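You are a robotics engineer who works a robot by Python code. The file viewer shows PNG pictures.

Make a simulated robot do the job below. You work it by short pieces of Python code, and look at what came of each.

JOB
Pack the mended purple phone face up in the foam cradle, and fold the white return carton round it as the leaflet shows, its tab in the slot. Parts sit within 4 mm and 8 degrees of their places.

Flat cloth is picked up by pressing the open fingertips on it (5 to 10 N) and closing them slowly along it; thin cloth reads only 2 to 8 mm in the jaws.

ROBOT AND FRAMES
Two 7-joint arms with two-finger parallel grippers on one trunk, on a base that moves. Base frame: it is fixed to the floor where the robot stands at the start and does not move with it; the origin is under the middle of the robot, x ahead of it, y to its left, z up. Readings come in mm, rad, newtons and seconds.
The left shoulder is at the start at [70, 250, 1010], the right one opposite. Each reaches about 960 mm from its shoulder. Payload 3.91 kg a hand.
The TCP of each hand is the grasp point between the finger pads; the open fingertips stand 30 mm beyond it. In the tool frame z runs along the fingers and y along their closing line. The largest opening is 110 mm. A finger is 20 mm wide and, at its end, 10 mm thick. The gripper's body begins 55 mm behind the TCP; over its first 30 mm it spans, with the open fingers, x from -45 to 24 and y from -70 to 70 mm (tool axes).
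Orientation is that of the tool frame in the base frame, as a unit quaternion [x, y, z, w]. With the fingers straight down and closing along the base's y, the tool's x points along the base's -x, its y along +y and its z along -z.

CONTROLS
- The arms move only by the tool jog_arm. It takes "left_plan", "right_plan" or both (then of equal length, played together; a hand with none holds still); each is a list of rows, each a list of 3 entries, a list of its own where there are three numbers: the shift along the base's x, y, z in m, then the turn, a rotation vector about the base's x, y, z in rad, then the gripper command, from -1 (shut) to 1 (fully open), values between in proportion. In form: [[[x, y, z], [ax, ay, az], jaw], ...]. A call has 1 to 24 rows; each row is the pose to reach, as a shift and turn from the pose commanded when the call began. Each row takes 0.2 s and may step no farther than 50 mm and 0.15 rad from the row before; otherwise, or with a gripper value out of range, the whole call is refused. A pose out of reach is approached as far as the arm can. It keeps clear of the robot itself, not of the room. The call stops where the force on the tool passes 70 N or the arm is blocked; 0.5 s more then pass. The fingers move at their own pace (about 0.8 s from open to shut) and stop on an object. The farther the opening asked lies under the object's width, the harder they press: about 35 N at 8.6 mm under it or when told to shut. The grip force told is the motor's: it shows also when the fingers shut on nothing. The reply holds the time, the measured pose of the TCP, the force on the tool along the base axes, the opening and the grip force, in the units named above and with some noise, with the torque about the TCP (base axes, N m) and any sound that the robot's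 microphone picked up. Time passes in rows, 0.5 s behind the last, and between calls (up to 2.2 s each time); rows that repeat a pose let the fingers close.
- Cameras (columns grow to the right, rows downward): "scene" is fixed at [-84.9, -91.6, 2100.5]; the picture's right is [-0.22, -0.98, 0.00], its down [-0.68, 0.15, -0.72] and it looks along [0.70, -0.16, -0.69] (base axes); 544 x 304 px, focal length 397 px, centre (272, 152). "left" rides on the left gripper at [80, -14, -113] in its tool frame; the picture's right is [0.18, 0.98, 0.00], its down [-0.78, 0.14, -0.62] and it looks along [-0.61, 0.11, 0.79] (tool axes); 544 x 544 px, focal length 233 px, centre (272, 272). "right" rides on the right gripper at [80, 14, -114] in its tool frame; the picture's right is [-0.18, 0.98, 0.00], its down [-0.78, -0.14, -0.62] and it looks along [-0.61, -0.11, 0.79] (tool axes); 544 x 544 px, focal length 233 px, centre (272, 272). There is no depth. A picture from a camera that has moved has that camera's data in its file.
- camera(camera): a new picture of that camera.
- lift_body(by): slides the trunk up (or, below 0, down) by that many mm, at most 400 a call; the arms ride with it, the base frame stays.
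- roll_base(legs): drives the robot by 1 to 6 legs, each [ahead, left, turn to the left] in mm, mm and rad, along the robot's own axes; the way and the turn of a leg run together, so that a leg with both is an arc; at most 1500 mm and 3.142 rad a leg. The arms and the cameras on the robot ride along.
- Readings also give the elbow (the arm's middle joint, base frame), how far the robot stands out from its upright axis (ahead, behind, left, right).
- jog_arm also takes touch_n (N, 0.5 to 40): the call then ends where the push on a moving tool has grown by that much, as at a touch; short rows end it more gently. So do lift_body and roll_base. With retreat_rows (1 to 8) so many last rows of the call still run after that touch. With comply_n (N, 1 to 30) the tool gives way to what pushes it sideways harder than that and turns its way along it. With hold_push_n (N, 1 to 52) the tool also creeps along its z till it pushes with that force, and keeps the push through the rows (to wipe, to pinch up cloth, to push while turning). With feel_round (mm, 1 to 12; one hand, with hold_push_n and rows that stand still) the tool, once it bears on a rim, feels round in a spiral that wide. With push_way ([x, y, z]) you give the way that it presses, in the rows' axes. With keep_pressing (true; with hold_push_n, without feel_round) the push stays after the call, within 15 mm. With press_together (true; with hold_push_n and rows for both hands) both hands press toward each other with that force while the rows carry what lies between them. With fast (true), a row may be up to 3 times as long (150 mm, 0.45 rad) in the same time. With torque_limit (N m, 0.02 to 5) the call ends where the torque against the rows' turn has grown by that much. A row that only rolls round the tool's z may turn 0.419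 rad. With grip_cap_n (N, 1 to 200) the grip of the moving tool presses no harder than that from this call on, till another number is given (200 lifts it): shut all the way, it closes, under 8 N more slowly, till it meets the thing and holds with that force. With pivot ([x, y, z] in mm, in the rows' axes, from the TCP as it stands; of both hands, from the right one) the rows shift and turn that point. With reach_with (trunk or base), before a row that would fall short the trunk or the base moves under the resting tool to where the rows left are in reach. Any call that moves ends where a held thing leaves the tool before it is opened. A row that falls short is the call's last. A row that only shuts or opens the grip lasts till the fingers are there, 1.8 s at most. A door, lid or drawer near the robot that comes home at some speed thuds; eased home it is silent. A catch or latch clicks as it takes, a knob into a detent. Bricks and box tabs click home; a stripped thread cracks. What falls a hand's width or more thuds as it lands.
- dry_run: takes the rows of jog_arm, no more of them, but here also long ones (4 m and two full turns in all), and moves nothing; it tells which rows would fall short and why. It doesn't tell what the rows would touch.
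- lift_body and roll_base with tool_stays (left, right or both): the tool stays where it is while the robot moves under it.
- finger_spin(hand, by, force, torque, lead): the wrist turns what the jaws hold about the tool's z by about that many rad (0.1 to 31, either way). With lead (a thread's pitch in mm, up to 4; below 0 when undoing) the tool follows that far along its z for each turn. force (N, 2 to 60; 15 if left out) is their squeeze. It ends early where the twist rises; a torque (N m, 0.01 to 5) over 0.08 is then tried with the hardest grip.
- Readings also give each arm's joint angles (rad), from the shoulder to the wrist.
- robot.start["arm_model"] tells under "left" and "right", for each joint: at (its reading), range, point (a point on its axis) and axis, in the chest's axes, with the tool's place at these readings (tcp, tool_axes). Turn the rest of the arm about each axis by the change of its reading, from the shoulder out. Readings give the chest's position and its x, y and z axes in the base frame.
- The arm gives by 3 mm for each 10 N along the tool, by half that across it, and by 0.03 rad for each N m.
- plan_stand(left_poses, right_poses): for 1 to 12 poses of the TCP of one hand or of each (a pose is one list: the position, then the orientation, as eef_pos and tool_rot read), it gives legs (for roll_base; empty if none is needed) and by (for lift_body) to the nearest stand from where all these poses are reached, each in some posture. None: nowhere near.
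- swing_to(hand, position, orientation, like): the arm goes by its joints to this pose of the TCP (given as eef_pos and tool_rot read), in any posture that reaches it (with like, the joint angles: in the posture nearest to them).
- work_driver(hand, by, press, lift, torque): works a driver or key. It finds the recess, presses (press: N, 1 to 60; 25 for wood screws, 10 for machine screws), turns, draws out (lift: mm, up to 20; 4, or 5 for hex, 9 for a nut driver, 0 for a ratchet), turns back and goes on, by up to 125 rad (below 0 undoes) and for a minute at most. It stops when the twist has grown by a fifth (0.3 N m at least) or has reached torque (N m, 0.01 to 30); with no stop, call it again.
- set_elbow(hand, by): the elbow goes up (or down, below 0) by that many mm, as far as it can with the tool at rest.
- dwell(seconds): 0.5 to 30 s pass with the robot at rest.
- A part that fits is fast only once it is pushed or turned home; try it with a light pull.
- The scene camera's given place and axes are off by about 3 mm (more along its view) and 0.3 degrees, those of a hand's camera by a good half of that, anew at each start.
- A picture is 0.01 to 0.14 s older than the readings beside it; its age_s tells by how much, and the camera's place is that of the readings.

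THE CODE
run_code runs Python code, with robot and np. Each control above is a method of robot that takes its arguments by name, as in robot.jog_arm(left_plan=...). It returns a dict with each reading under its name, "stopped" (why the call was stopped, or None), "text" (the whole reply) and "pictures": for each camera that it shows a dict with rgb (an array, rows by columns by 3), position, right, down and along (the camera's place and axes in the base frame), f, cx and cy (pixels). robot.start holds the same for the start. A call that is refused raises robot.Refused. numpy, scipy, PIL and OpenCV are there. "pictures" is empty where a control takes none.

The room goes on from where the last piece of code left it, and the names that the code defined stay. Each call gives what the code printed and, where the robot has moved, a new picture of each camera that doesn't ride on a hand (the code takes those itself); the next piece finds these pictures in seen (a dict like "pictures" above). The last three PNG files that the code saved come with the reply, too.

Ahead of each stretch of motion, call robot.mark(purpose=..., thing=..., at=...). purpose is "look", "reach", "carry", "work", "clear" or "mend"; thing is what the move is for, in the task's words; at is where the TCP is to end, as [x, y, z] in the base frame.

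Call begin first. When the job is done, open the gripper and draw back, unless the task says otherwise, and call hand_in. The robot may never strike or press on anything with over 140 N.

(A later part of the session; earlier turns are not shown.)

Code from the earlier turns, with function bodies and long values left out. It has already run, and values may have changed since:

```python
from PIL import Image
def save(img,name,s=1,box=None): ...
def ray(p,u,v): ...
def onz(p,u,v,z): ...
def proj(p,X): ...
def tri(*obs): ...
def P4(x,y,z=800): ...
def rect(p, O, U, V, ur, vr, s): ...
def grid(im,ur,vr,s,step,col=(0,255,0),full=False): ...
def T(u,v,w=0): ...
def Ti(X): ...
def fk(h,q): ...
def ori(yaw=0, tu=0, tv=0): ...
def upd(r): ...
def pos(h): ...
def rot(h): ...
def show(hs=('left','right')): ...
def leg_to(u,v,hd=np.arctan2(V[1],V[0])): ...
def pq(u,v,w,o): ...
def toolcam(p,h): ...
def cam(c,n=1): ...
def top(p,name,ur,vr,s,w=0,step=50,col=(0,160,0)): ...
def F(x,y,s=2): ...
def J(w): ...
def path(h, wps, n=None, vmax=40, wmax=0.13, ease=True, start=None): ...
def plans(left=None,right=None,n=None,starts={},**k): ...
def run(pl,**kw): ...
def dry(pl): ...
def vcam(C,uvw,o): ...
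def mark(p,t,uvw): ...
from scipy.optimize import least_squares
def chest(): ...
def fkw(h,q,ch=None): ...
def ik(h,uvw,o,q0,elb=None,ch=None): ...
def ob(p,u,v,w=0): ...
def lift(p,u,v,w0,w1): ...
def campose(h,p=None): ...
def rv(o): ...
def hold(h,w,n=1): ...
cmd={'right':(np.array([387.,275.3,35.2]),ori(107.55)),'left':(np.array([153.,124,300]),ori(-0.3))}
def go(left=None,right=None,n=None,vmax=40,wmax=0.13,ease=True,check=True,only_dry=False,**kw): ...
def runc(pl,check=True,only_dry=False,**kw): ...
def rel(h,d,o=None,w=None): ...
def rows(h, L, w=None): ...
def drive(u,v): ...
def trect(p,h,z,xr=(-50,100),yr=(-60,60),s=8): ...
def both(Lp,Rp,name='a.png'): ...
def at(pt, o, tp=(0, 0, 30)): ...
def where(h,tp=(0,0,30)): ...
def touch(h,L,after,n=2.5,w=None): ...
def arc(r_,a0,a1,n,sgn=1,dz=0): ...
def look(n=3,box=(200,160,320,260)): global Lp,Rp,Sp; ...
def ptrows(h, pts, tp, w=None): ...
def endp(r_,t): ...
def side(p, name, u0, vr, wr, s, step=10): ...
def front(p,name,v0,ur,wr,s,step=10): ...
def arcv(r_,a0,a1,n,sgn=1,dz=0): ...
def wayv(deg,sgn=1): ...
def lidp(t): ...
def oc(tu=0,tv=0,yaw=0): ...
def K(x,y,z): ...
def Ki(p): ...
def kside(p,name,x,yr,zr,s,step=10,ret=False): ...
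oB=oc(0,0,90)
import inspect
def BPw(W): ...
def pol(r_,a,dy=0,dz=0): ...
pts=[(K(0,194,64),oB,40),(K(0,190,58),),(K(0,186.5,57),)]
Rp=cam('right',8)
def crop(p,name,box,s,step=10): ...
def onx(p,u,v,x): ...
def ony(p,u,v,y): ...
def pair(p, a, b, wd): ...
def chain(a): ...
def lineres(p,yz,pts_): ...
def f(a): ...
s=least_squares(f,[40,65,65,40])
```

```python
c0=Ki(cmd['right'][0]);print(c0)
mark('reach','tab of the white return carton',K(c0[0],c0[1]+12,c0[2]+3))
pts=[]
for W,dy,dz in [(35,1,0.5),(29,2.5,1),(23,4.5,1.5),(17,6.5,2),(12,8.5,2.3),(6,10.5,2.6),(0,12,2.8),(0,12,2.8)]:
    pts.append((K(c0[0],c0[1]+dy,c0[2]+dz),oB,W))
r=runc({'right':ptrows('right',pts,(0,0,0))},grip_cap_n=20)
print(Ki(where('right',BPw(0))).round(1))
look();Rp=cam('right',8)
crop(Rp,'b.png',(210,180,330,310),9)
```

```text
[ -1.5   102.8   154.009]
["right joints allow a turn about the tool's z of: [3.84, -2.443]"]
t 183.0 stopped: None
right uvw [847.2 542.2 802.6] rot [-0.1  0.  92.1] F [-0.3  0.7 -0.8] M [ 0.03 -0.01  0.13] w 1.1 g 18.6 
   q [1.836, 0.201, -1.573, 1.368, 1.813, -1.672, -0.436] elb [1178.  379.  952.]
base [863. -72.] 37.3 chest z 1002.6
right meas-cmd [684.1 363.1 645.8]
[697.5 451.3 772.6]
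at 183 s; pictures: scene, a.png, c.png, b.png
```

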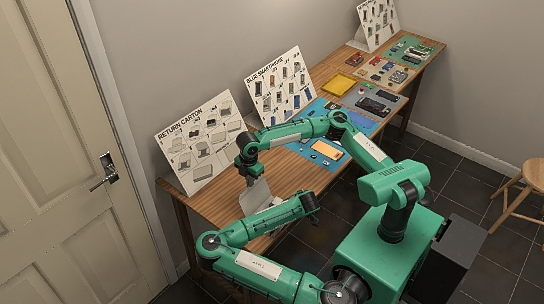

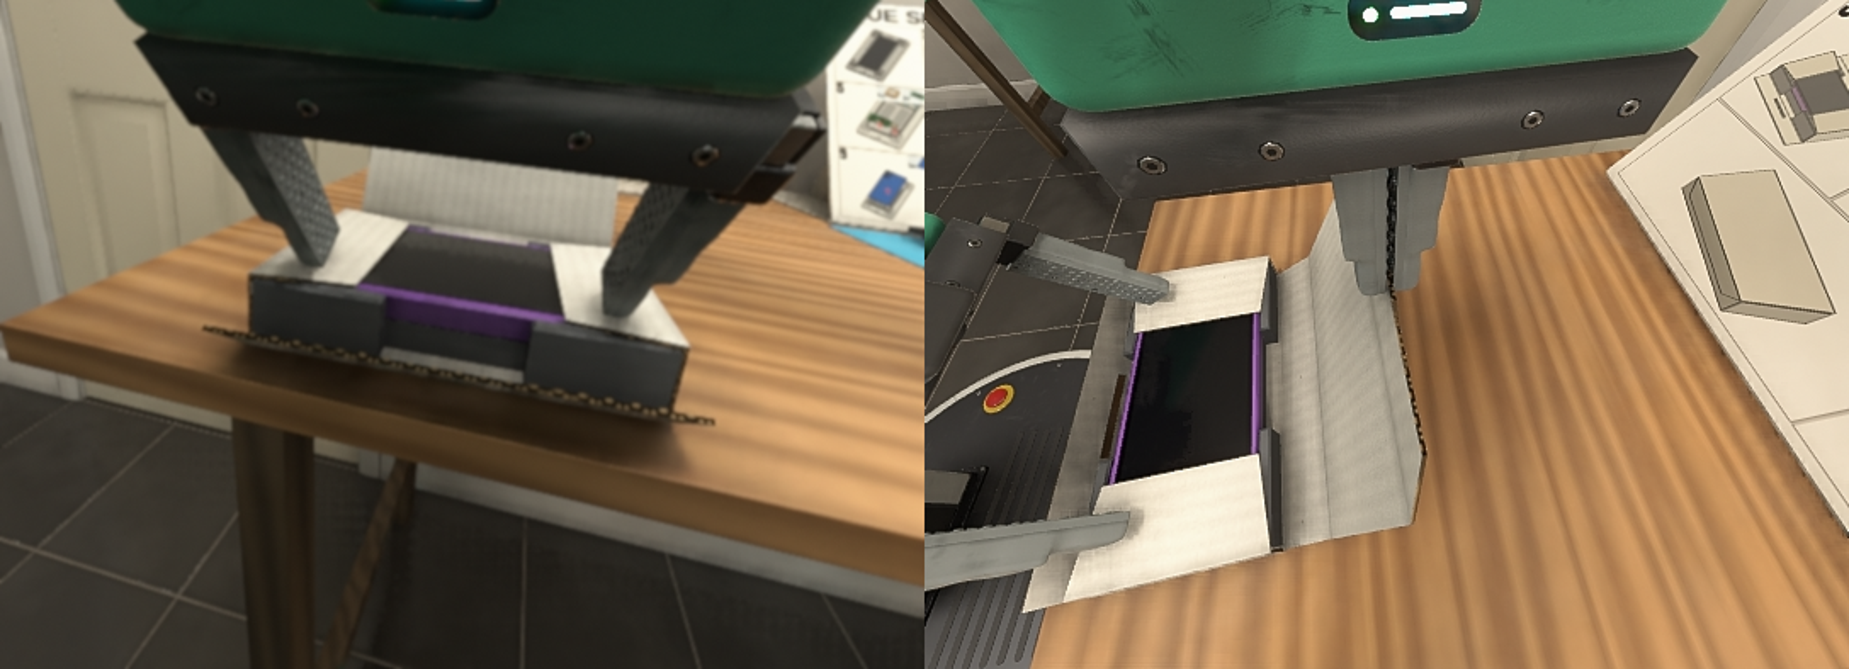

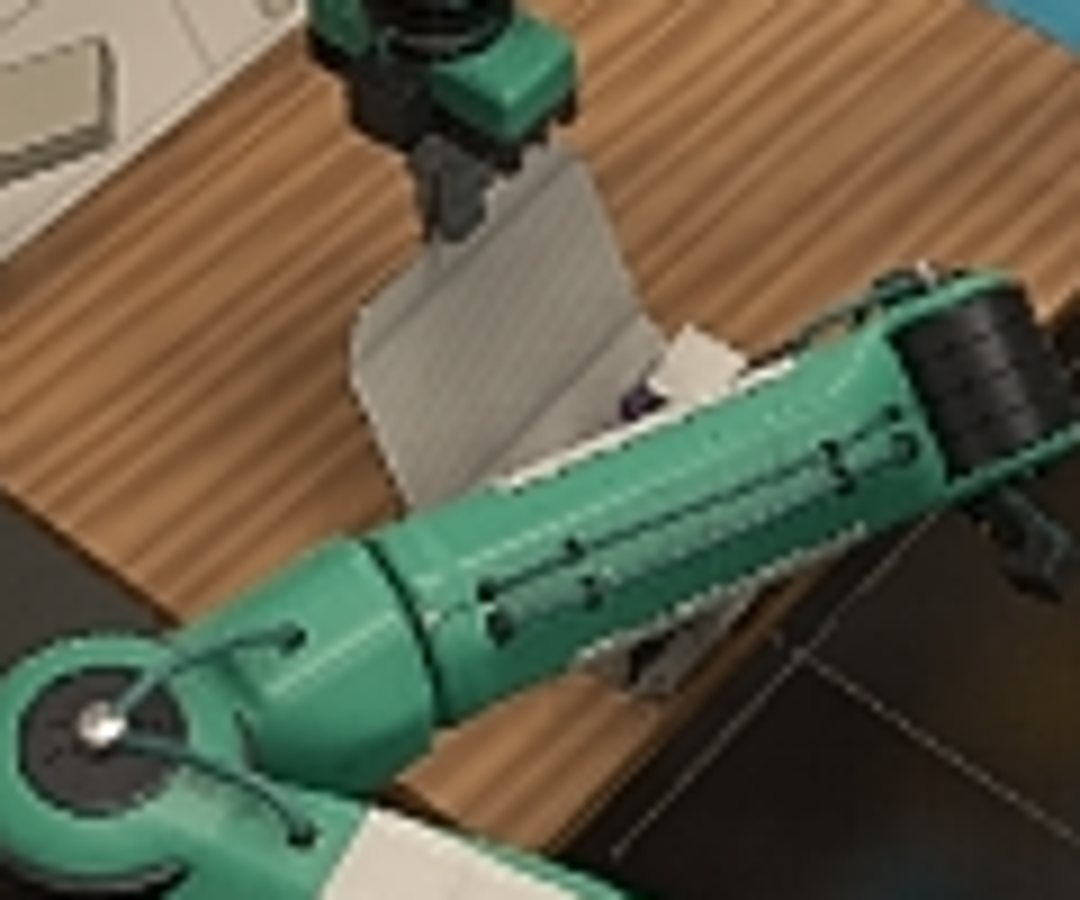

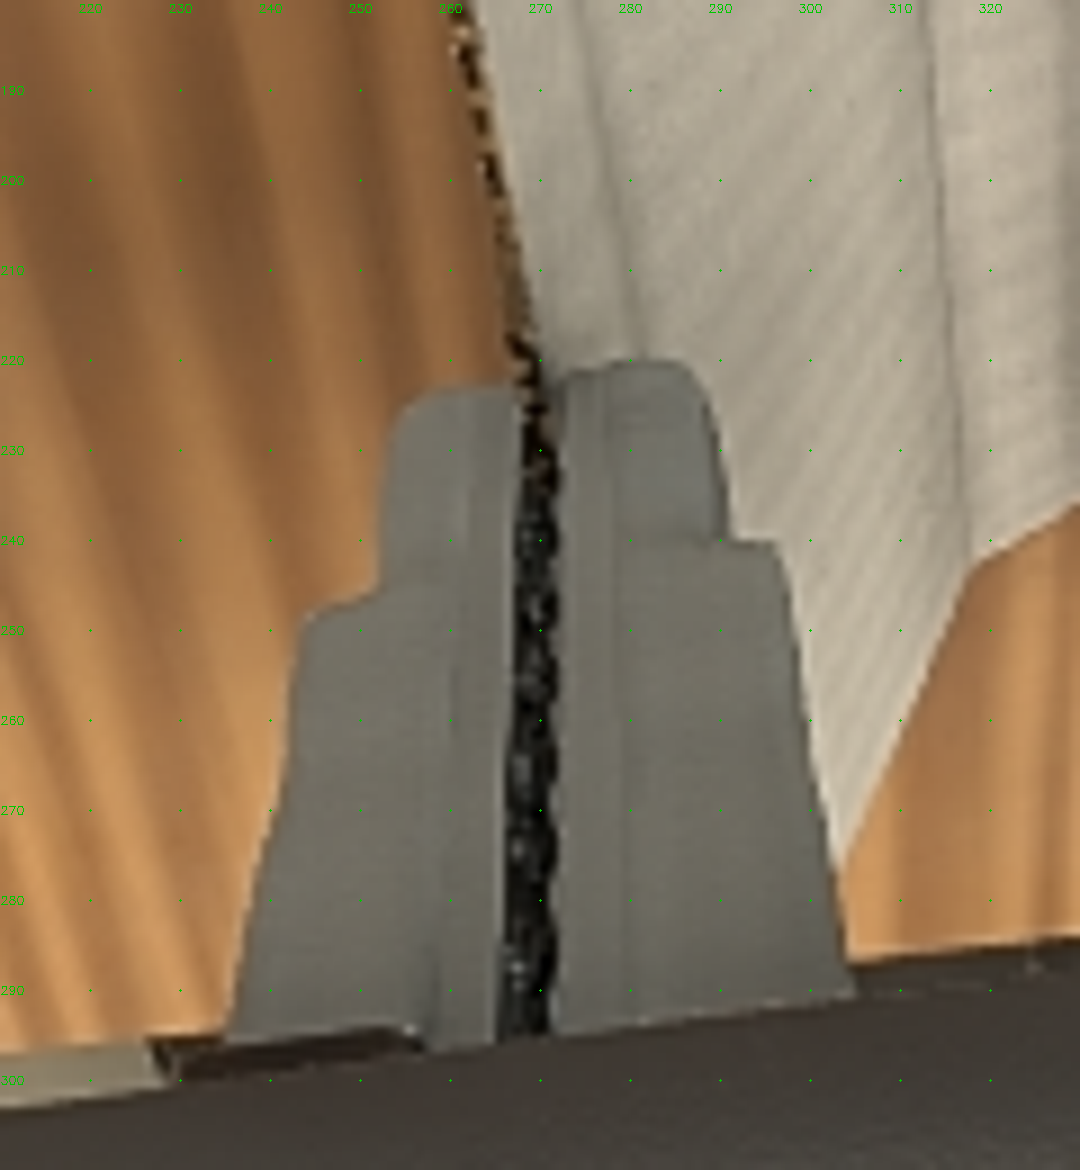

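```python
import linecache,re
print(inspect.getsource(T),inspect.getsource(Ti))
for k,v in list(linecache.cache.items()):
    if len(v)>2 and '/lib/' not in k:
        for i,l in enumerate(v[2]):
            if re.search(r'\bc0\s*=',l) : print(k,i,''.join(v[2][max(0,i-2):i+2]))
names=set()
import types
def walk(c):
    names.update(c.co_names)
    for k in c.co_consts:
        if isinstance(k,types.CodeType): walk(k)
for n_,f_ in list(globals().items()):
    if isinstance(f_,types.FunctionType) and f_.__globals__ is globals(): walk(f_.__code__)
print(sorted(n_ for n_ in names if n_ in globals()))
```

```text
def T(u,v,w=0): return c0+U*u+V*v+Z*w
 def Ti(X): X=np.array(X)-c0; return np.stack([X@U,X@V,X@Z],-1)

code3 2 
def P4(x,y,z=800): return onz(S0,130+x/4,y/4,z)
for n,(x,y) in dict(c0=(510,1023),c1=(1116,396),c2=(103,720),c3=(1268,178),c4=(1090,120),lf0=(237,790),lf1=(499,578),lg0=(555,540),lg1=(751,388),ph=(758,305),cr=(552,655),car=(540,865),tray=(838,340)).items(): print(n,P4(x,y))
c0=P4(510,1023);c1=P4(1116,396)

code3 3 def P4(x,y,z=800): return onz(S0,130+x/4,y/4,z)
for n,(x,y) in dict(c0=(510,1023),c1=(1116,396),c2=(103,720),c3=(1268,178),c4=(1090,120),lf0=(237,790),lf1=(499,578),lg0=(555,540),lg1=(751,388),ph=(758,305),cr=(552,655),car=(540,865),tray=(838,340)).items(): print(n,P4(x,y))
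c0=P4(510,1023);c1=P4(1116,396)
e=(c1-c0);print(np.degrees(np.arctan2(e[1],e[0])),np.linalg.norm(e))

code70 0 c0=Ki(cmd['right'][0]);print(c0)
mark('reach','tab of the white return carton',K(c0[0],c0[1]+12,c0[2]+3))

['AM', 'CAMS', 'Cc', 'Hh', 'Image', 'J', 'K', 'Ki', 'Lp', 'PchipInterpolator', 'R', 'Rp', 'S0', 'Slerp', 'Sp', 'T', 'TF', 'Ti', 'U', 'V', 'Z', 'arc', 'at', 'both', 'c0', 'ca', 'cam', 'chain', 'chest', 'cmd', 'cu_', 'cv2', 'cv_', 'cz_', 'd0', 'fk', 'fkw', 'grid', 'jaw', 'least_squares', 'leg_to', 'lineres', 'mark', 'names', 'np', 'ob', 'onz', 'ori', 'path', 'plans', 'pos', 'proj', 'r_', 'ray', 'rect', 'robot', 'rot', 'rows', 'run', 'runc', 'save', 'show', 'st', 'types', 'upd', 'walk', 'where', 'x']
at 183 s; pictures: none, as the robot has not moved
```

```python
c0=P4(510,1023);show();print(cmd['right'][0],Ki(where('right',BPw(0))).round(1))
crop(Rp,'a.png',(230,60,370,200),8)
Sp=cam('scene',8);crop(Sp,'b.png',(230,170,290,225),16,5)
```

```text
t 183.0 stopped: None
left uvw [169.5  24.9  59.9] rot [35.7  0.7  2.3] F [ 0.5  0.8 12.1] M [0.09 0.23 0.04] w 108.5 g 0.2 
   q [1.642, 0.337, -1.593, 2.258, 1.04, -1.763, 1.92] elb [-181.   21.  230.]
right uvw [164.3 178.2 156.6] rot [-0.1  0.  92.1] F [-0.3  0.7 -0.8] M [ 0.03 -0.01  0.13] w 1.1 g 18.6 
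   q [1.836, 0.201, -1.573, 1.368, 1.813, -1.672, -0.436] elb [495.  15. 306.]
base [ 181. -436.] 37.3 chest z 1002.6
[163.094 179.058 156.809] [  1.2 113.8 126.6]
at 183 s; pictures: a.png, b.png
```

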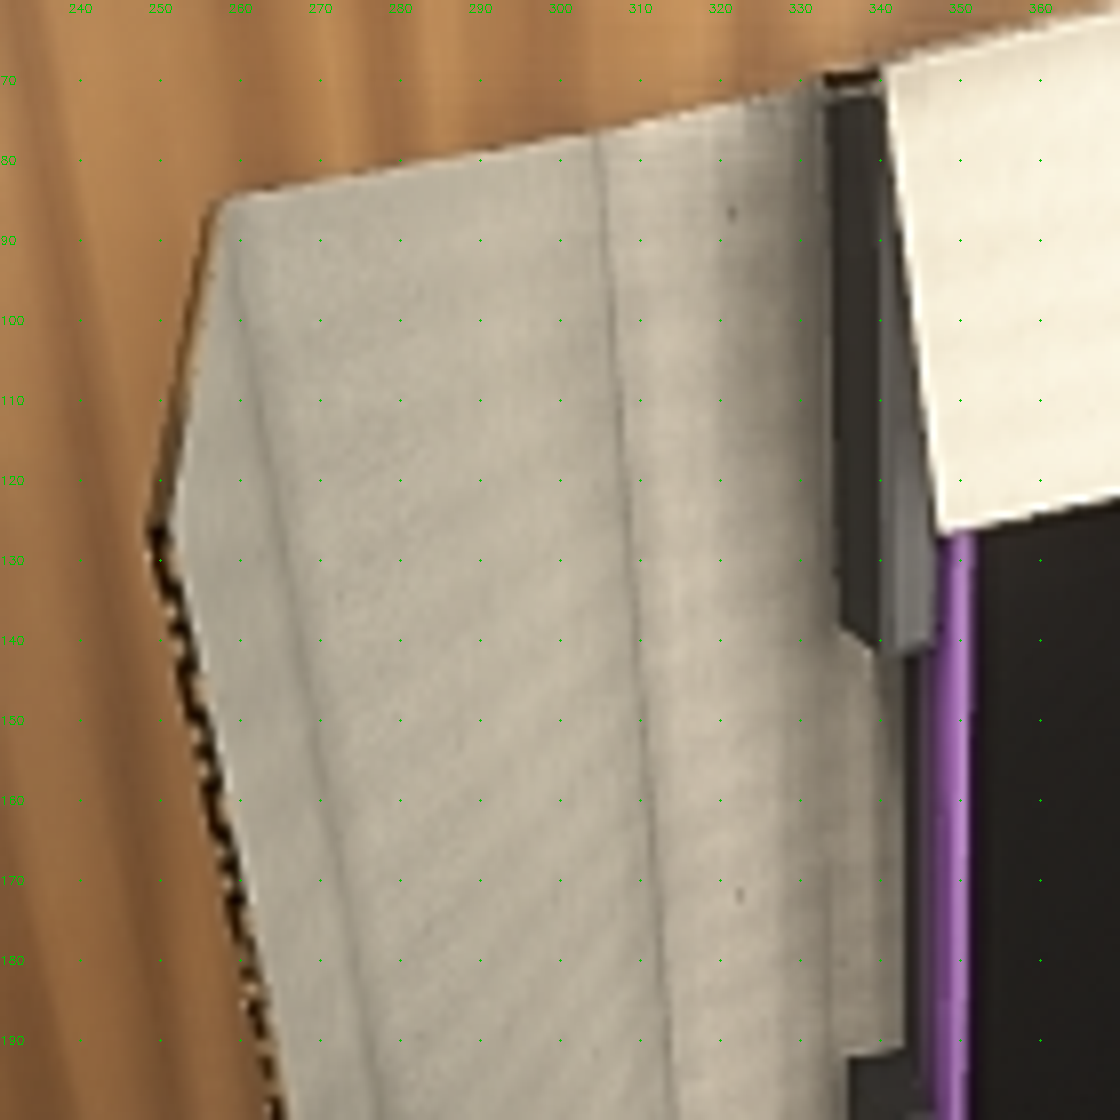

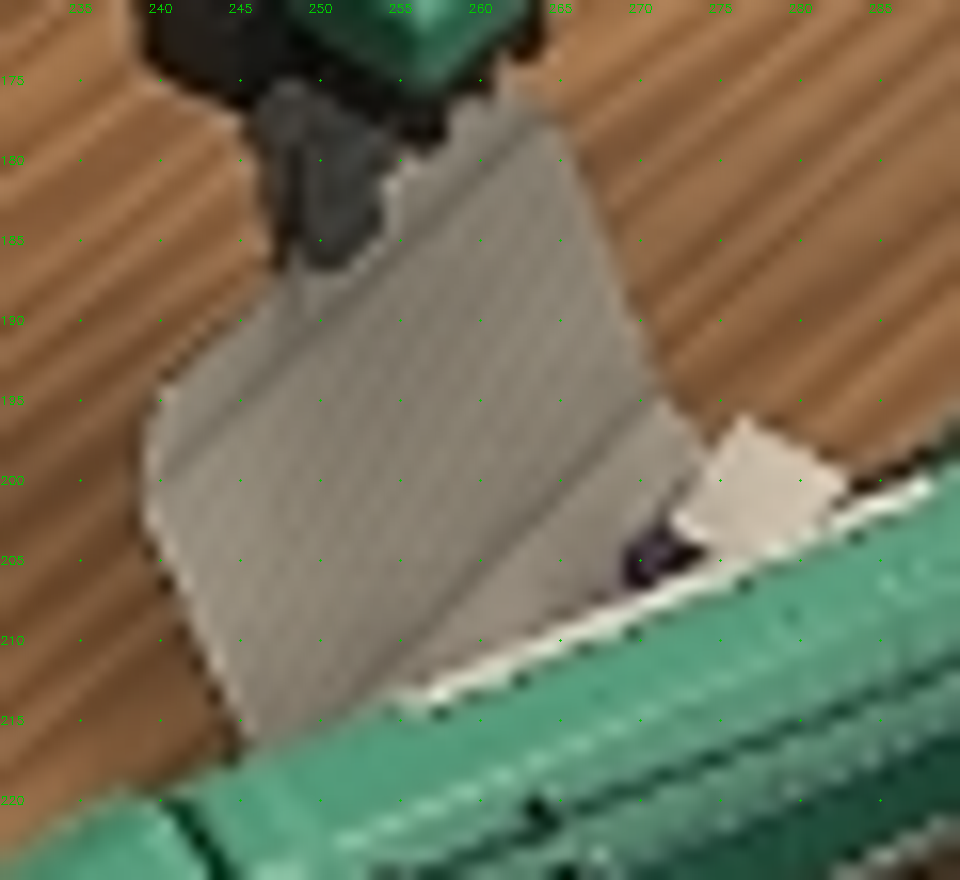

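```python
RT=(1.5,0,31.2)
rr_=lambda a:145.6-4.0*(a/61.4)**2
pts=[]
for a,tu in [(59,0.5),(54,2.5),(47,5.5),(40,8.5),(33,11.5),(27,13.5),(23,14.7),(22,15)]:
    pts.append((pol(rr_(a),a),oc(tu,0,90)))
mark('work','tab of the white return carton',at(pts[-1][0],pts[-1][1],RT))
r=runc({'right':ptrows('right',pts,RT)})
print(Ki(where('right',RT)).round(1));show(('left',))
look();Rp=cam('right',8)
crop(Rp,'b.png',(210,180,330,310),9)
```

```text
["right joints allow a turn about the tool's z of: [3.491, -2.443]"]
t 185.6 stopped: None
right uvw [159.8 238.8  85.3] rot [ 12.4 -11.8  91.7] F [1.9 3.2 1.8] M [0.07 0.09 0.17] w 0.9 g 21.4 
   q [1.765, 0.201, -1.674, 1.388, 1.524, -1.429, -0.422] elb [495.  22. 276.]
base [ 181. -436.] 37.3 chest z 1003.1
right meas-cmd [-1.   1.9 -0.4]
[ -1.  182.9  55.2]
t 185.6 stopped: None
left uvw [169.4  24.9  59.8] rot [35.7  0.7  2.3] F [-0.5 -0.2 12. ] M [0.09 0.18 0.01] w 108.5 g 0.3 
   q [1.641, 0.337, -1.593, 2.258, 1.038, -1.763, 1.922] elb [-181.   21.  230.]
base [ 181. -436.] 37.3 chest z 1003.1
at 186 s; pictures: scene, a.png, c.png, b.png
```

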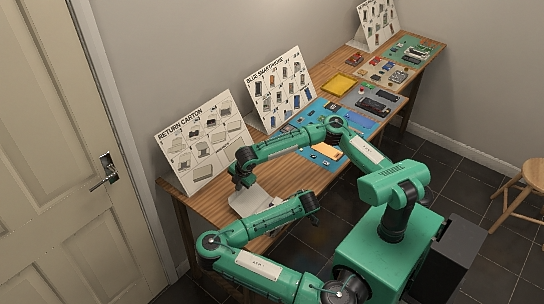

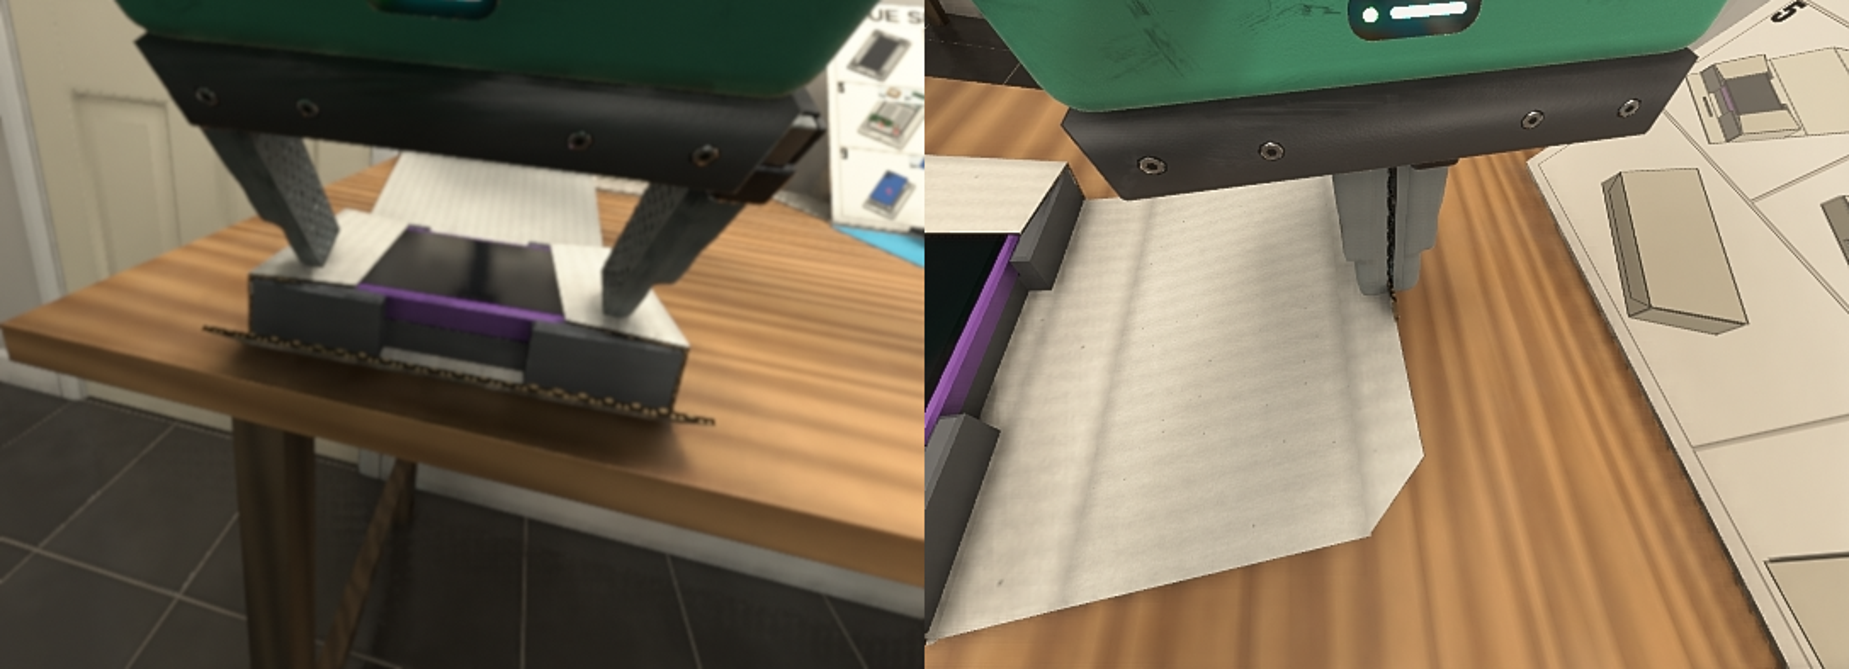

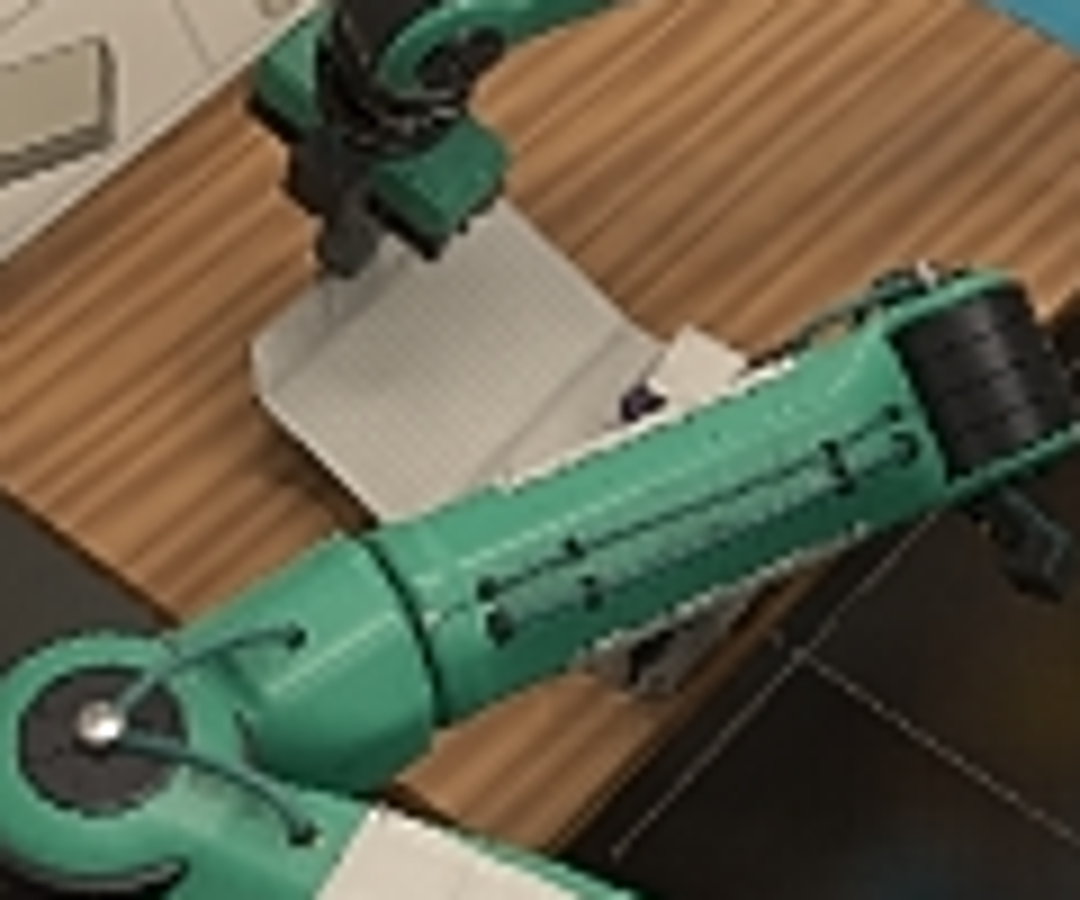

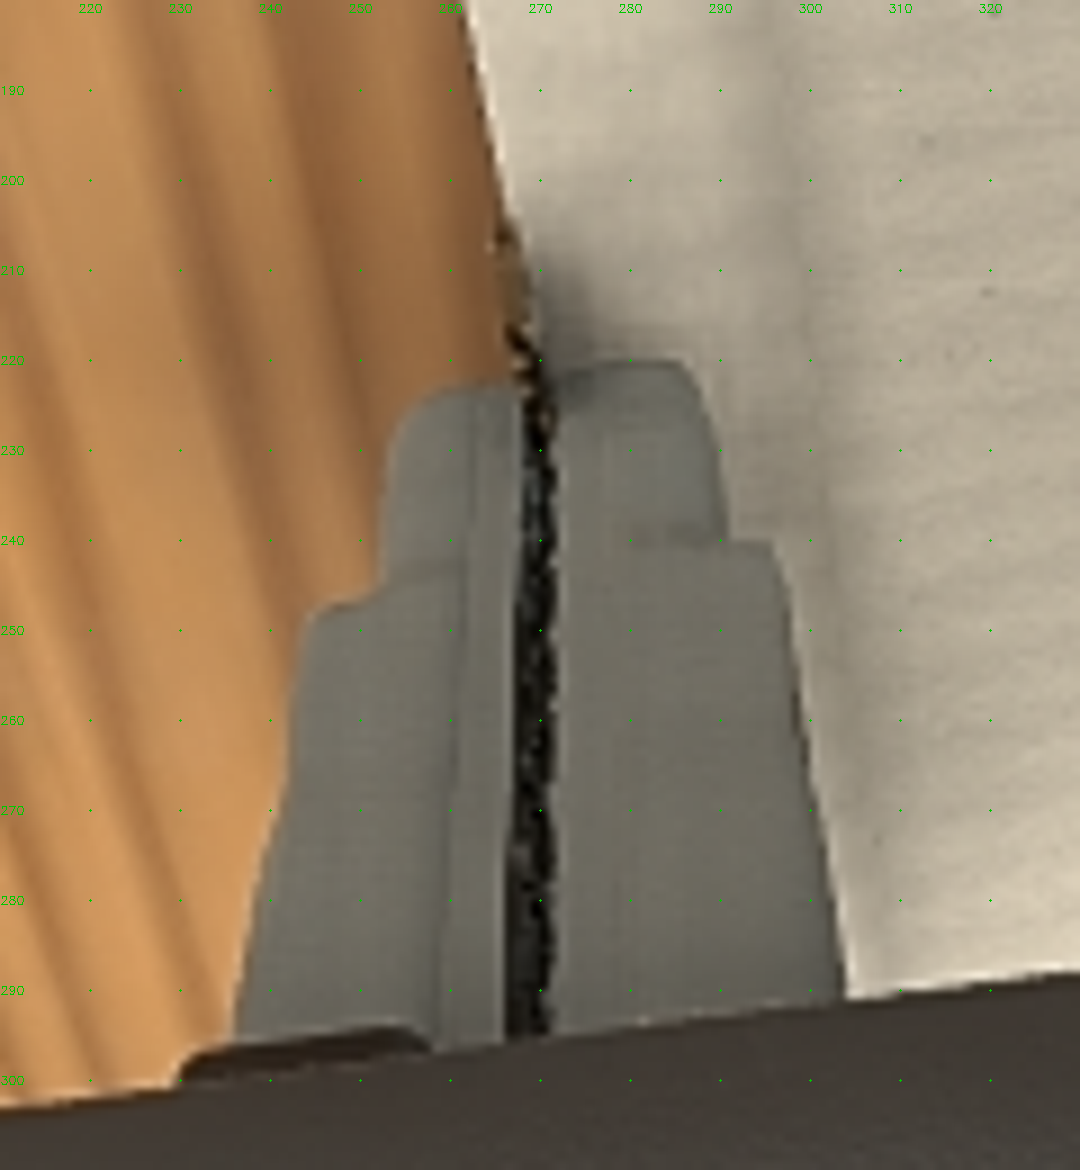

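```python
B14=BPw(14)
pts=[(pol(148.5,21.5),oc(15,0,90),14),(pol(149.5,19),oc(14.5,0,90)),(pol(150,15),oc(14,0,90)),(pol(150,11),oc(13.5,0,90)),(pol(150,7.5),oc(13,0,90)),(K(0,195.5,15),),(K(0,195.5,13),)]
mark('work','tab of the white return carton',at(K(0,195.5,7.3),oc(13,0,90),B14))
r=runc({'right':ptrows('right',pts,B14)})
print(Ki(where('right',B14)).round(1))
look();Rp=cam('right',8)
crop(Rp,'b.png',(210,180,330,310),9)
```

```text
["right joints allow a turn about the tool's z of: [3.491, -2.443]"]
t 187.3 stopped: None
right uvw [160.3 247.2  39.9] rot [ 10.6 -10.3  91.9] F [1.2 2.1 0.5] M [-0.04 -0.06  0.04] w 14.3 g 0.8 
   q [1.707, 0.185, -1.71, 1.344, 1.517, -1.386, -0.449] elb [489.  26. 257.]
base [ 181. -436.] 37.3 chest z 1002.4
right meas-cmd [-0.2  1.  -0.8]
[ -0.2 196.7  12.3]
at 187 s; pictures: scene, a.png, c.png, b.png
```

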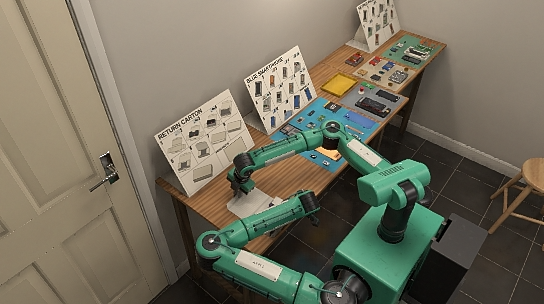

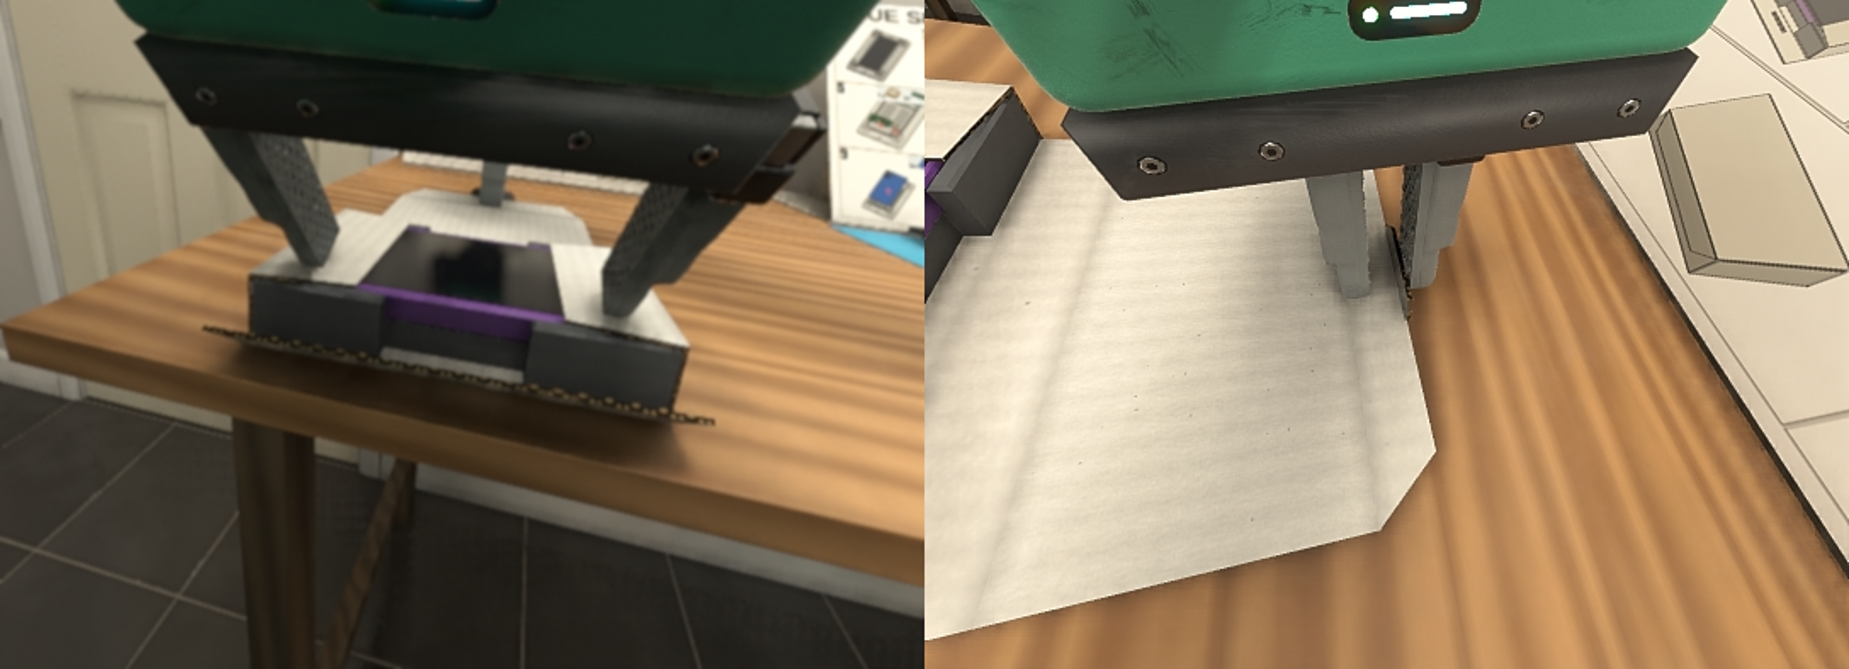

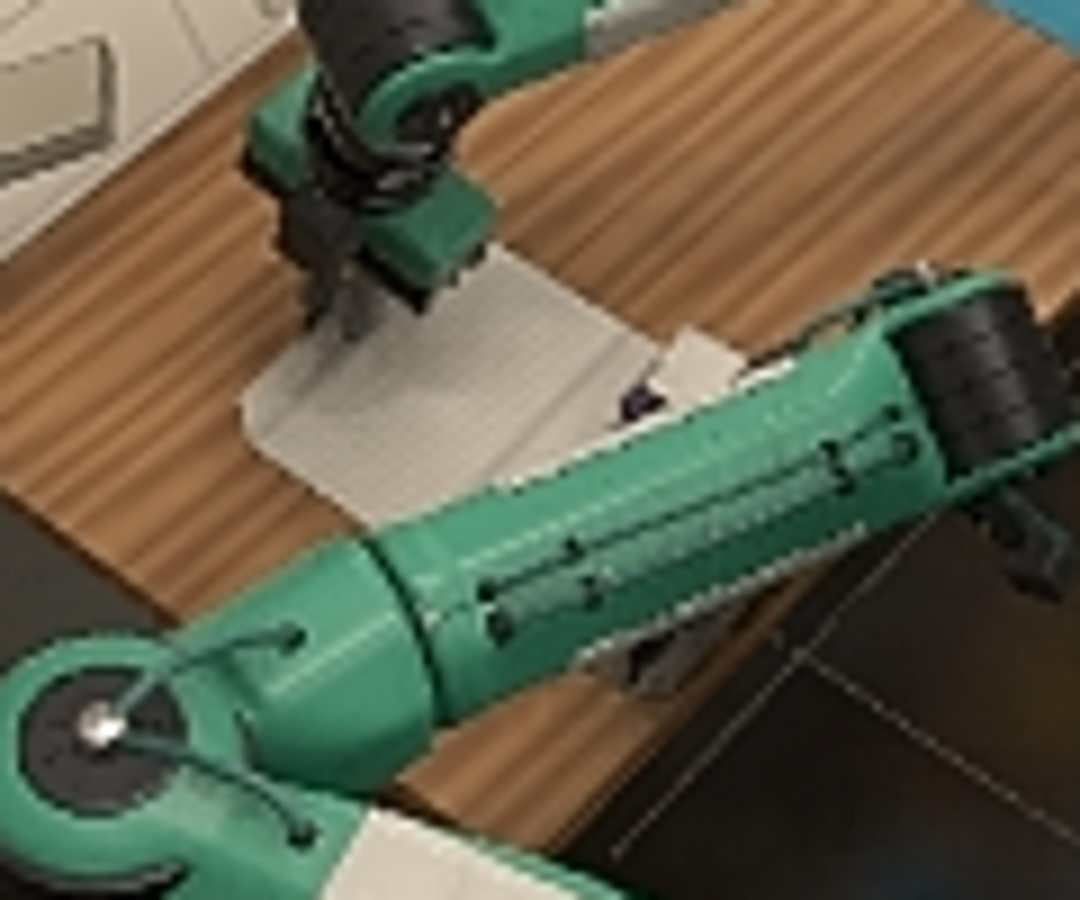

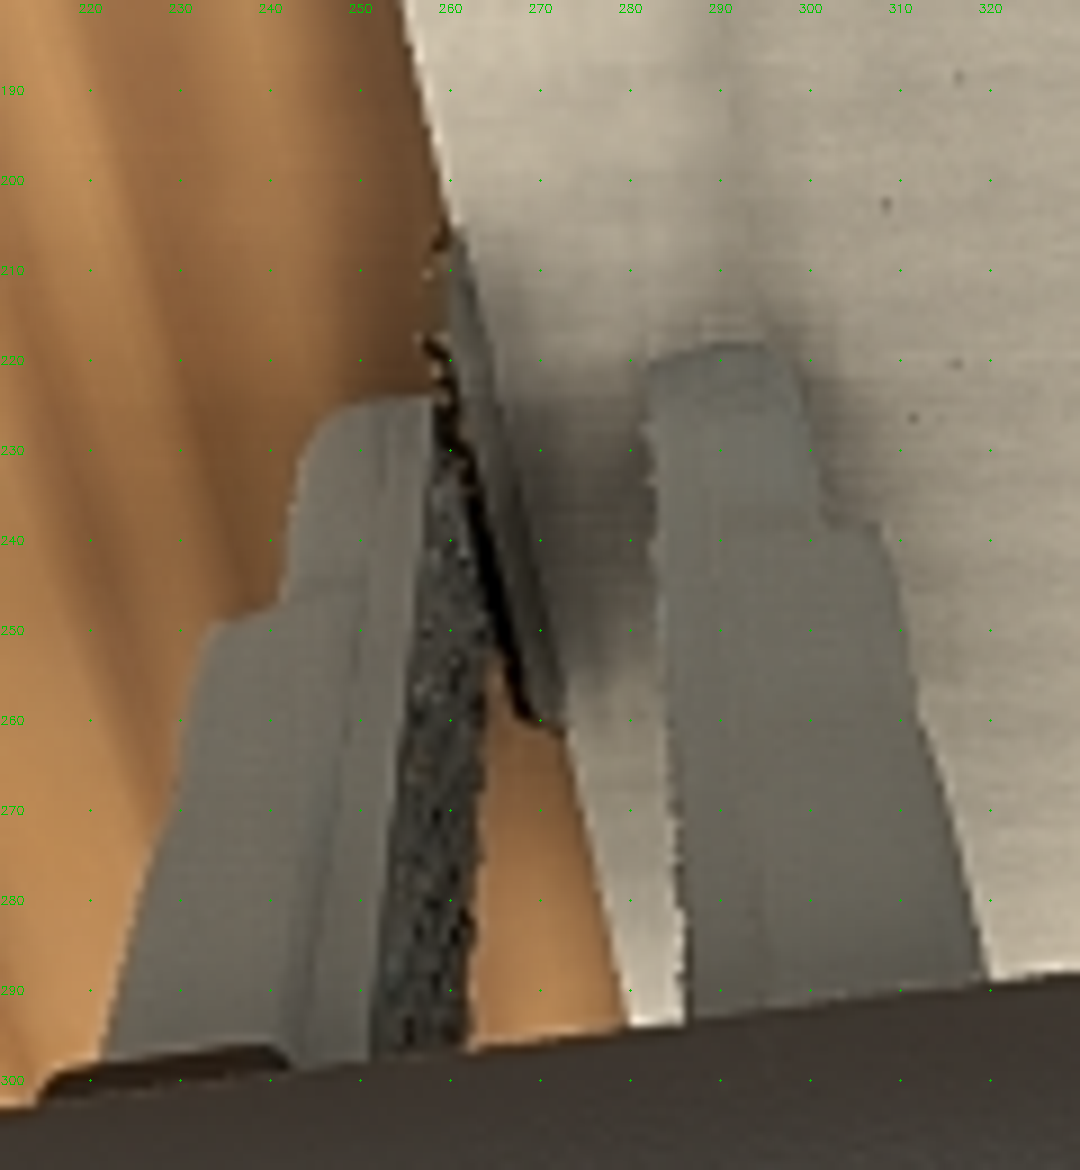

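```python
print('cam',Ki(Ti(np.array(Rp['position']))).round(1))
print('root',onx(Rp,261,205,21.25).round(1),onx(Rp,273,261.5,-21.25).round(1),pair(Rp,(261,205),(273,261.5),42.5))
print('tip',pair(Rp,(258,217.5),(268.3,259.5),34))
for y in(-7.1,7.1,16.6): print(y,Ki(where('right',(1.5,y,30))).round(1),proj(Rp,pos('right')+rot('right').apply([11.5,y,30])).round(1))
```

```text
cam [ 79.7 142.1 149.3]
root [ 21.2 194.1   6.3] [-21.2 191.9  12.6] (array([ 27. , 189. ,  20.4]), array([-15.5, 189.1,  20.4]))
tip (array([ 16.9, 194.5,  15.8]), array([-17.1, 194.1,  15.6]))
-7.1 [ -0.2 196.8  12.3] [258.5 224.8]
7.1 [ -0.2 182.9   9.1] [278.9 221.4]
16.6 [ -0.1 173.7   6.9] [292.9 219.1]
at 187 s; pictures: none, as the robot has not moved
```

```python
def Bpt(th,r_=6.3): t=np.radians(th);return K(0,194.6+r_*np.cos(t)+np.sin(t),1.25+r_*np.sin(t)-np.cos(t))
pts=[(K(0,195.3,9.5),oc(13,0,90))]+[(Bpt(th),oc(tu,0,90)) for th,tu in[(100,12.5),(115,10.5),(130,8),(145,5)]]
mark('work','tab of the white return carton',at(pts[-1][0],pts[-1][1],B14))
r=runc({'right':ptrows('right',pts,B14)})
print(Ki(where('right',B14)).round(1));show(('left',))
look();Rp=cam('right',8)
crop(Rp,'b.png',(210,180,330,310),9)
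```

```text
["right joints allow a turn about the tool's z of: [3.491, -2.443]"]
t 188.8 stopped: None
right uvw [160.8 246.5  34.4] rot [ 4.3 -4.  92.3] F [0.8 5.1 1.4] M [ 0.15 -0.02 -0.02] w 14.7 g 2.4 
   q [1.677, 0.152, -1.679, 1.234, 1.62, -1.47, -0.539] elb [476.  31. 245.]
base [ 181. -436.] 37.3 chest z 1002.4
right meas-cmd [ 0.2  1.9 -0.6]
[  0.2 192.1   5.2]
t 188.8 stopped: None
left uvw [169.5  24.8  59.9] rot [35.7  0.7  2.3] F [-0.  -0.9 12.2] M [0.08 0.22 0.07] w 108.5 g 0.3 
   q [1.642, 0.337, -1.592, 2.258, 1.04, -1.765, 1.922] elb [-181.   21.  230.]
base [ 181. -436.] 37.3 chest z 1002.4
at 189 s; pictures: scene, a.png, c.png, b.png
```

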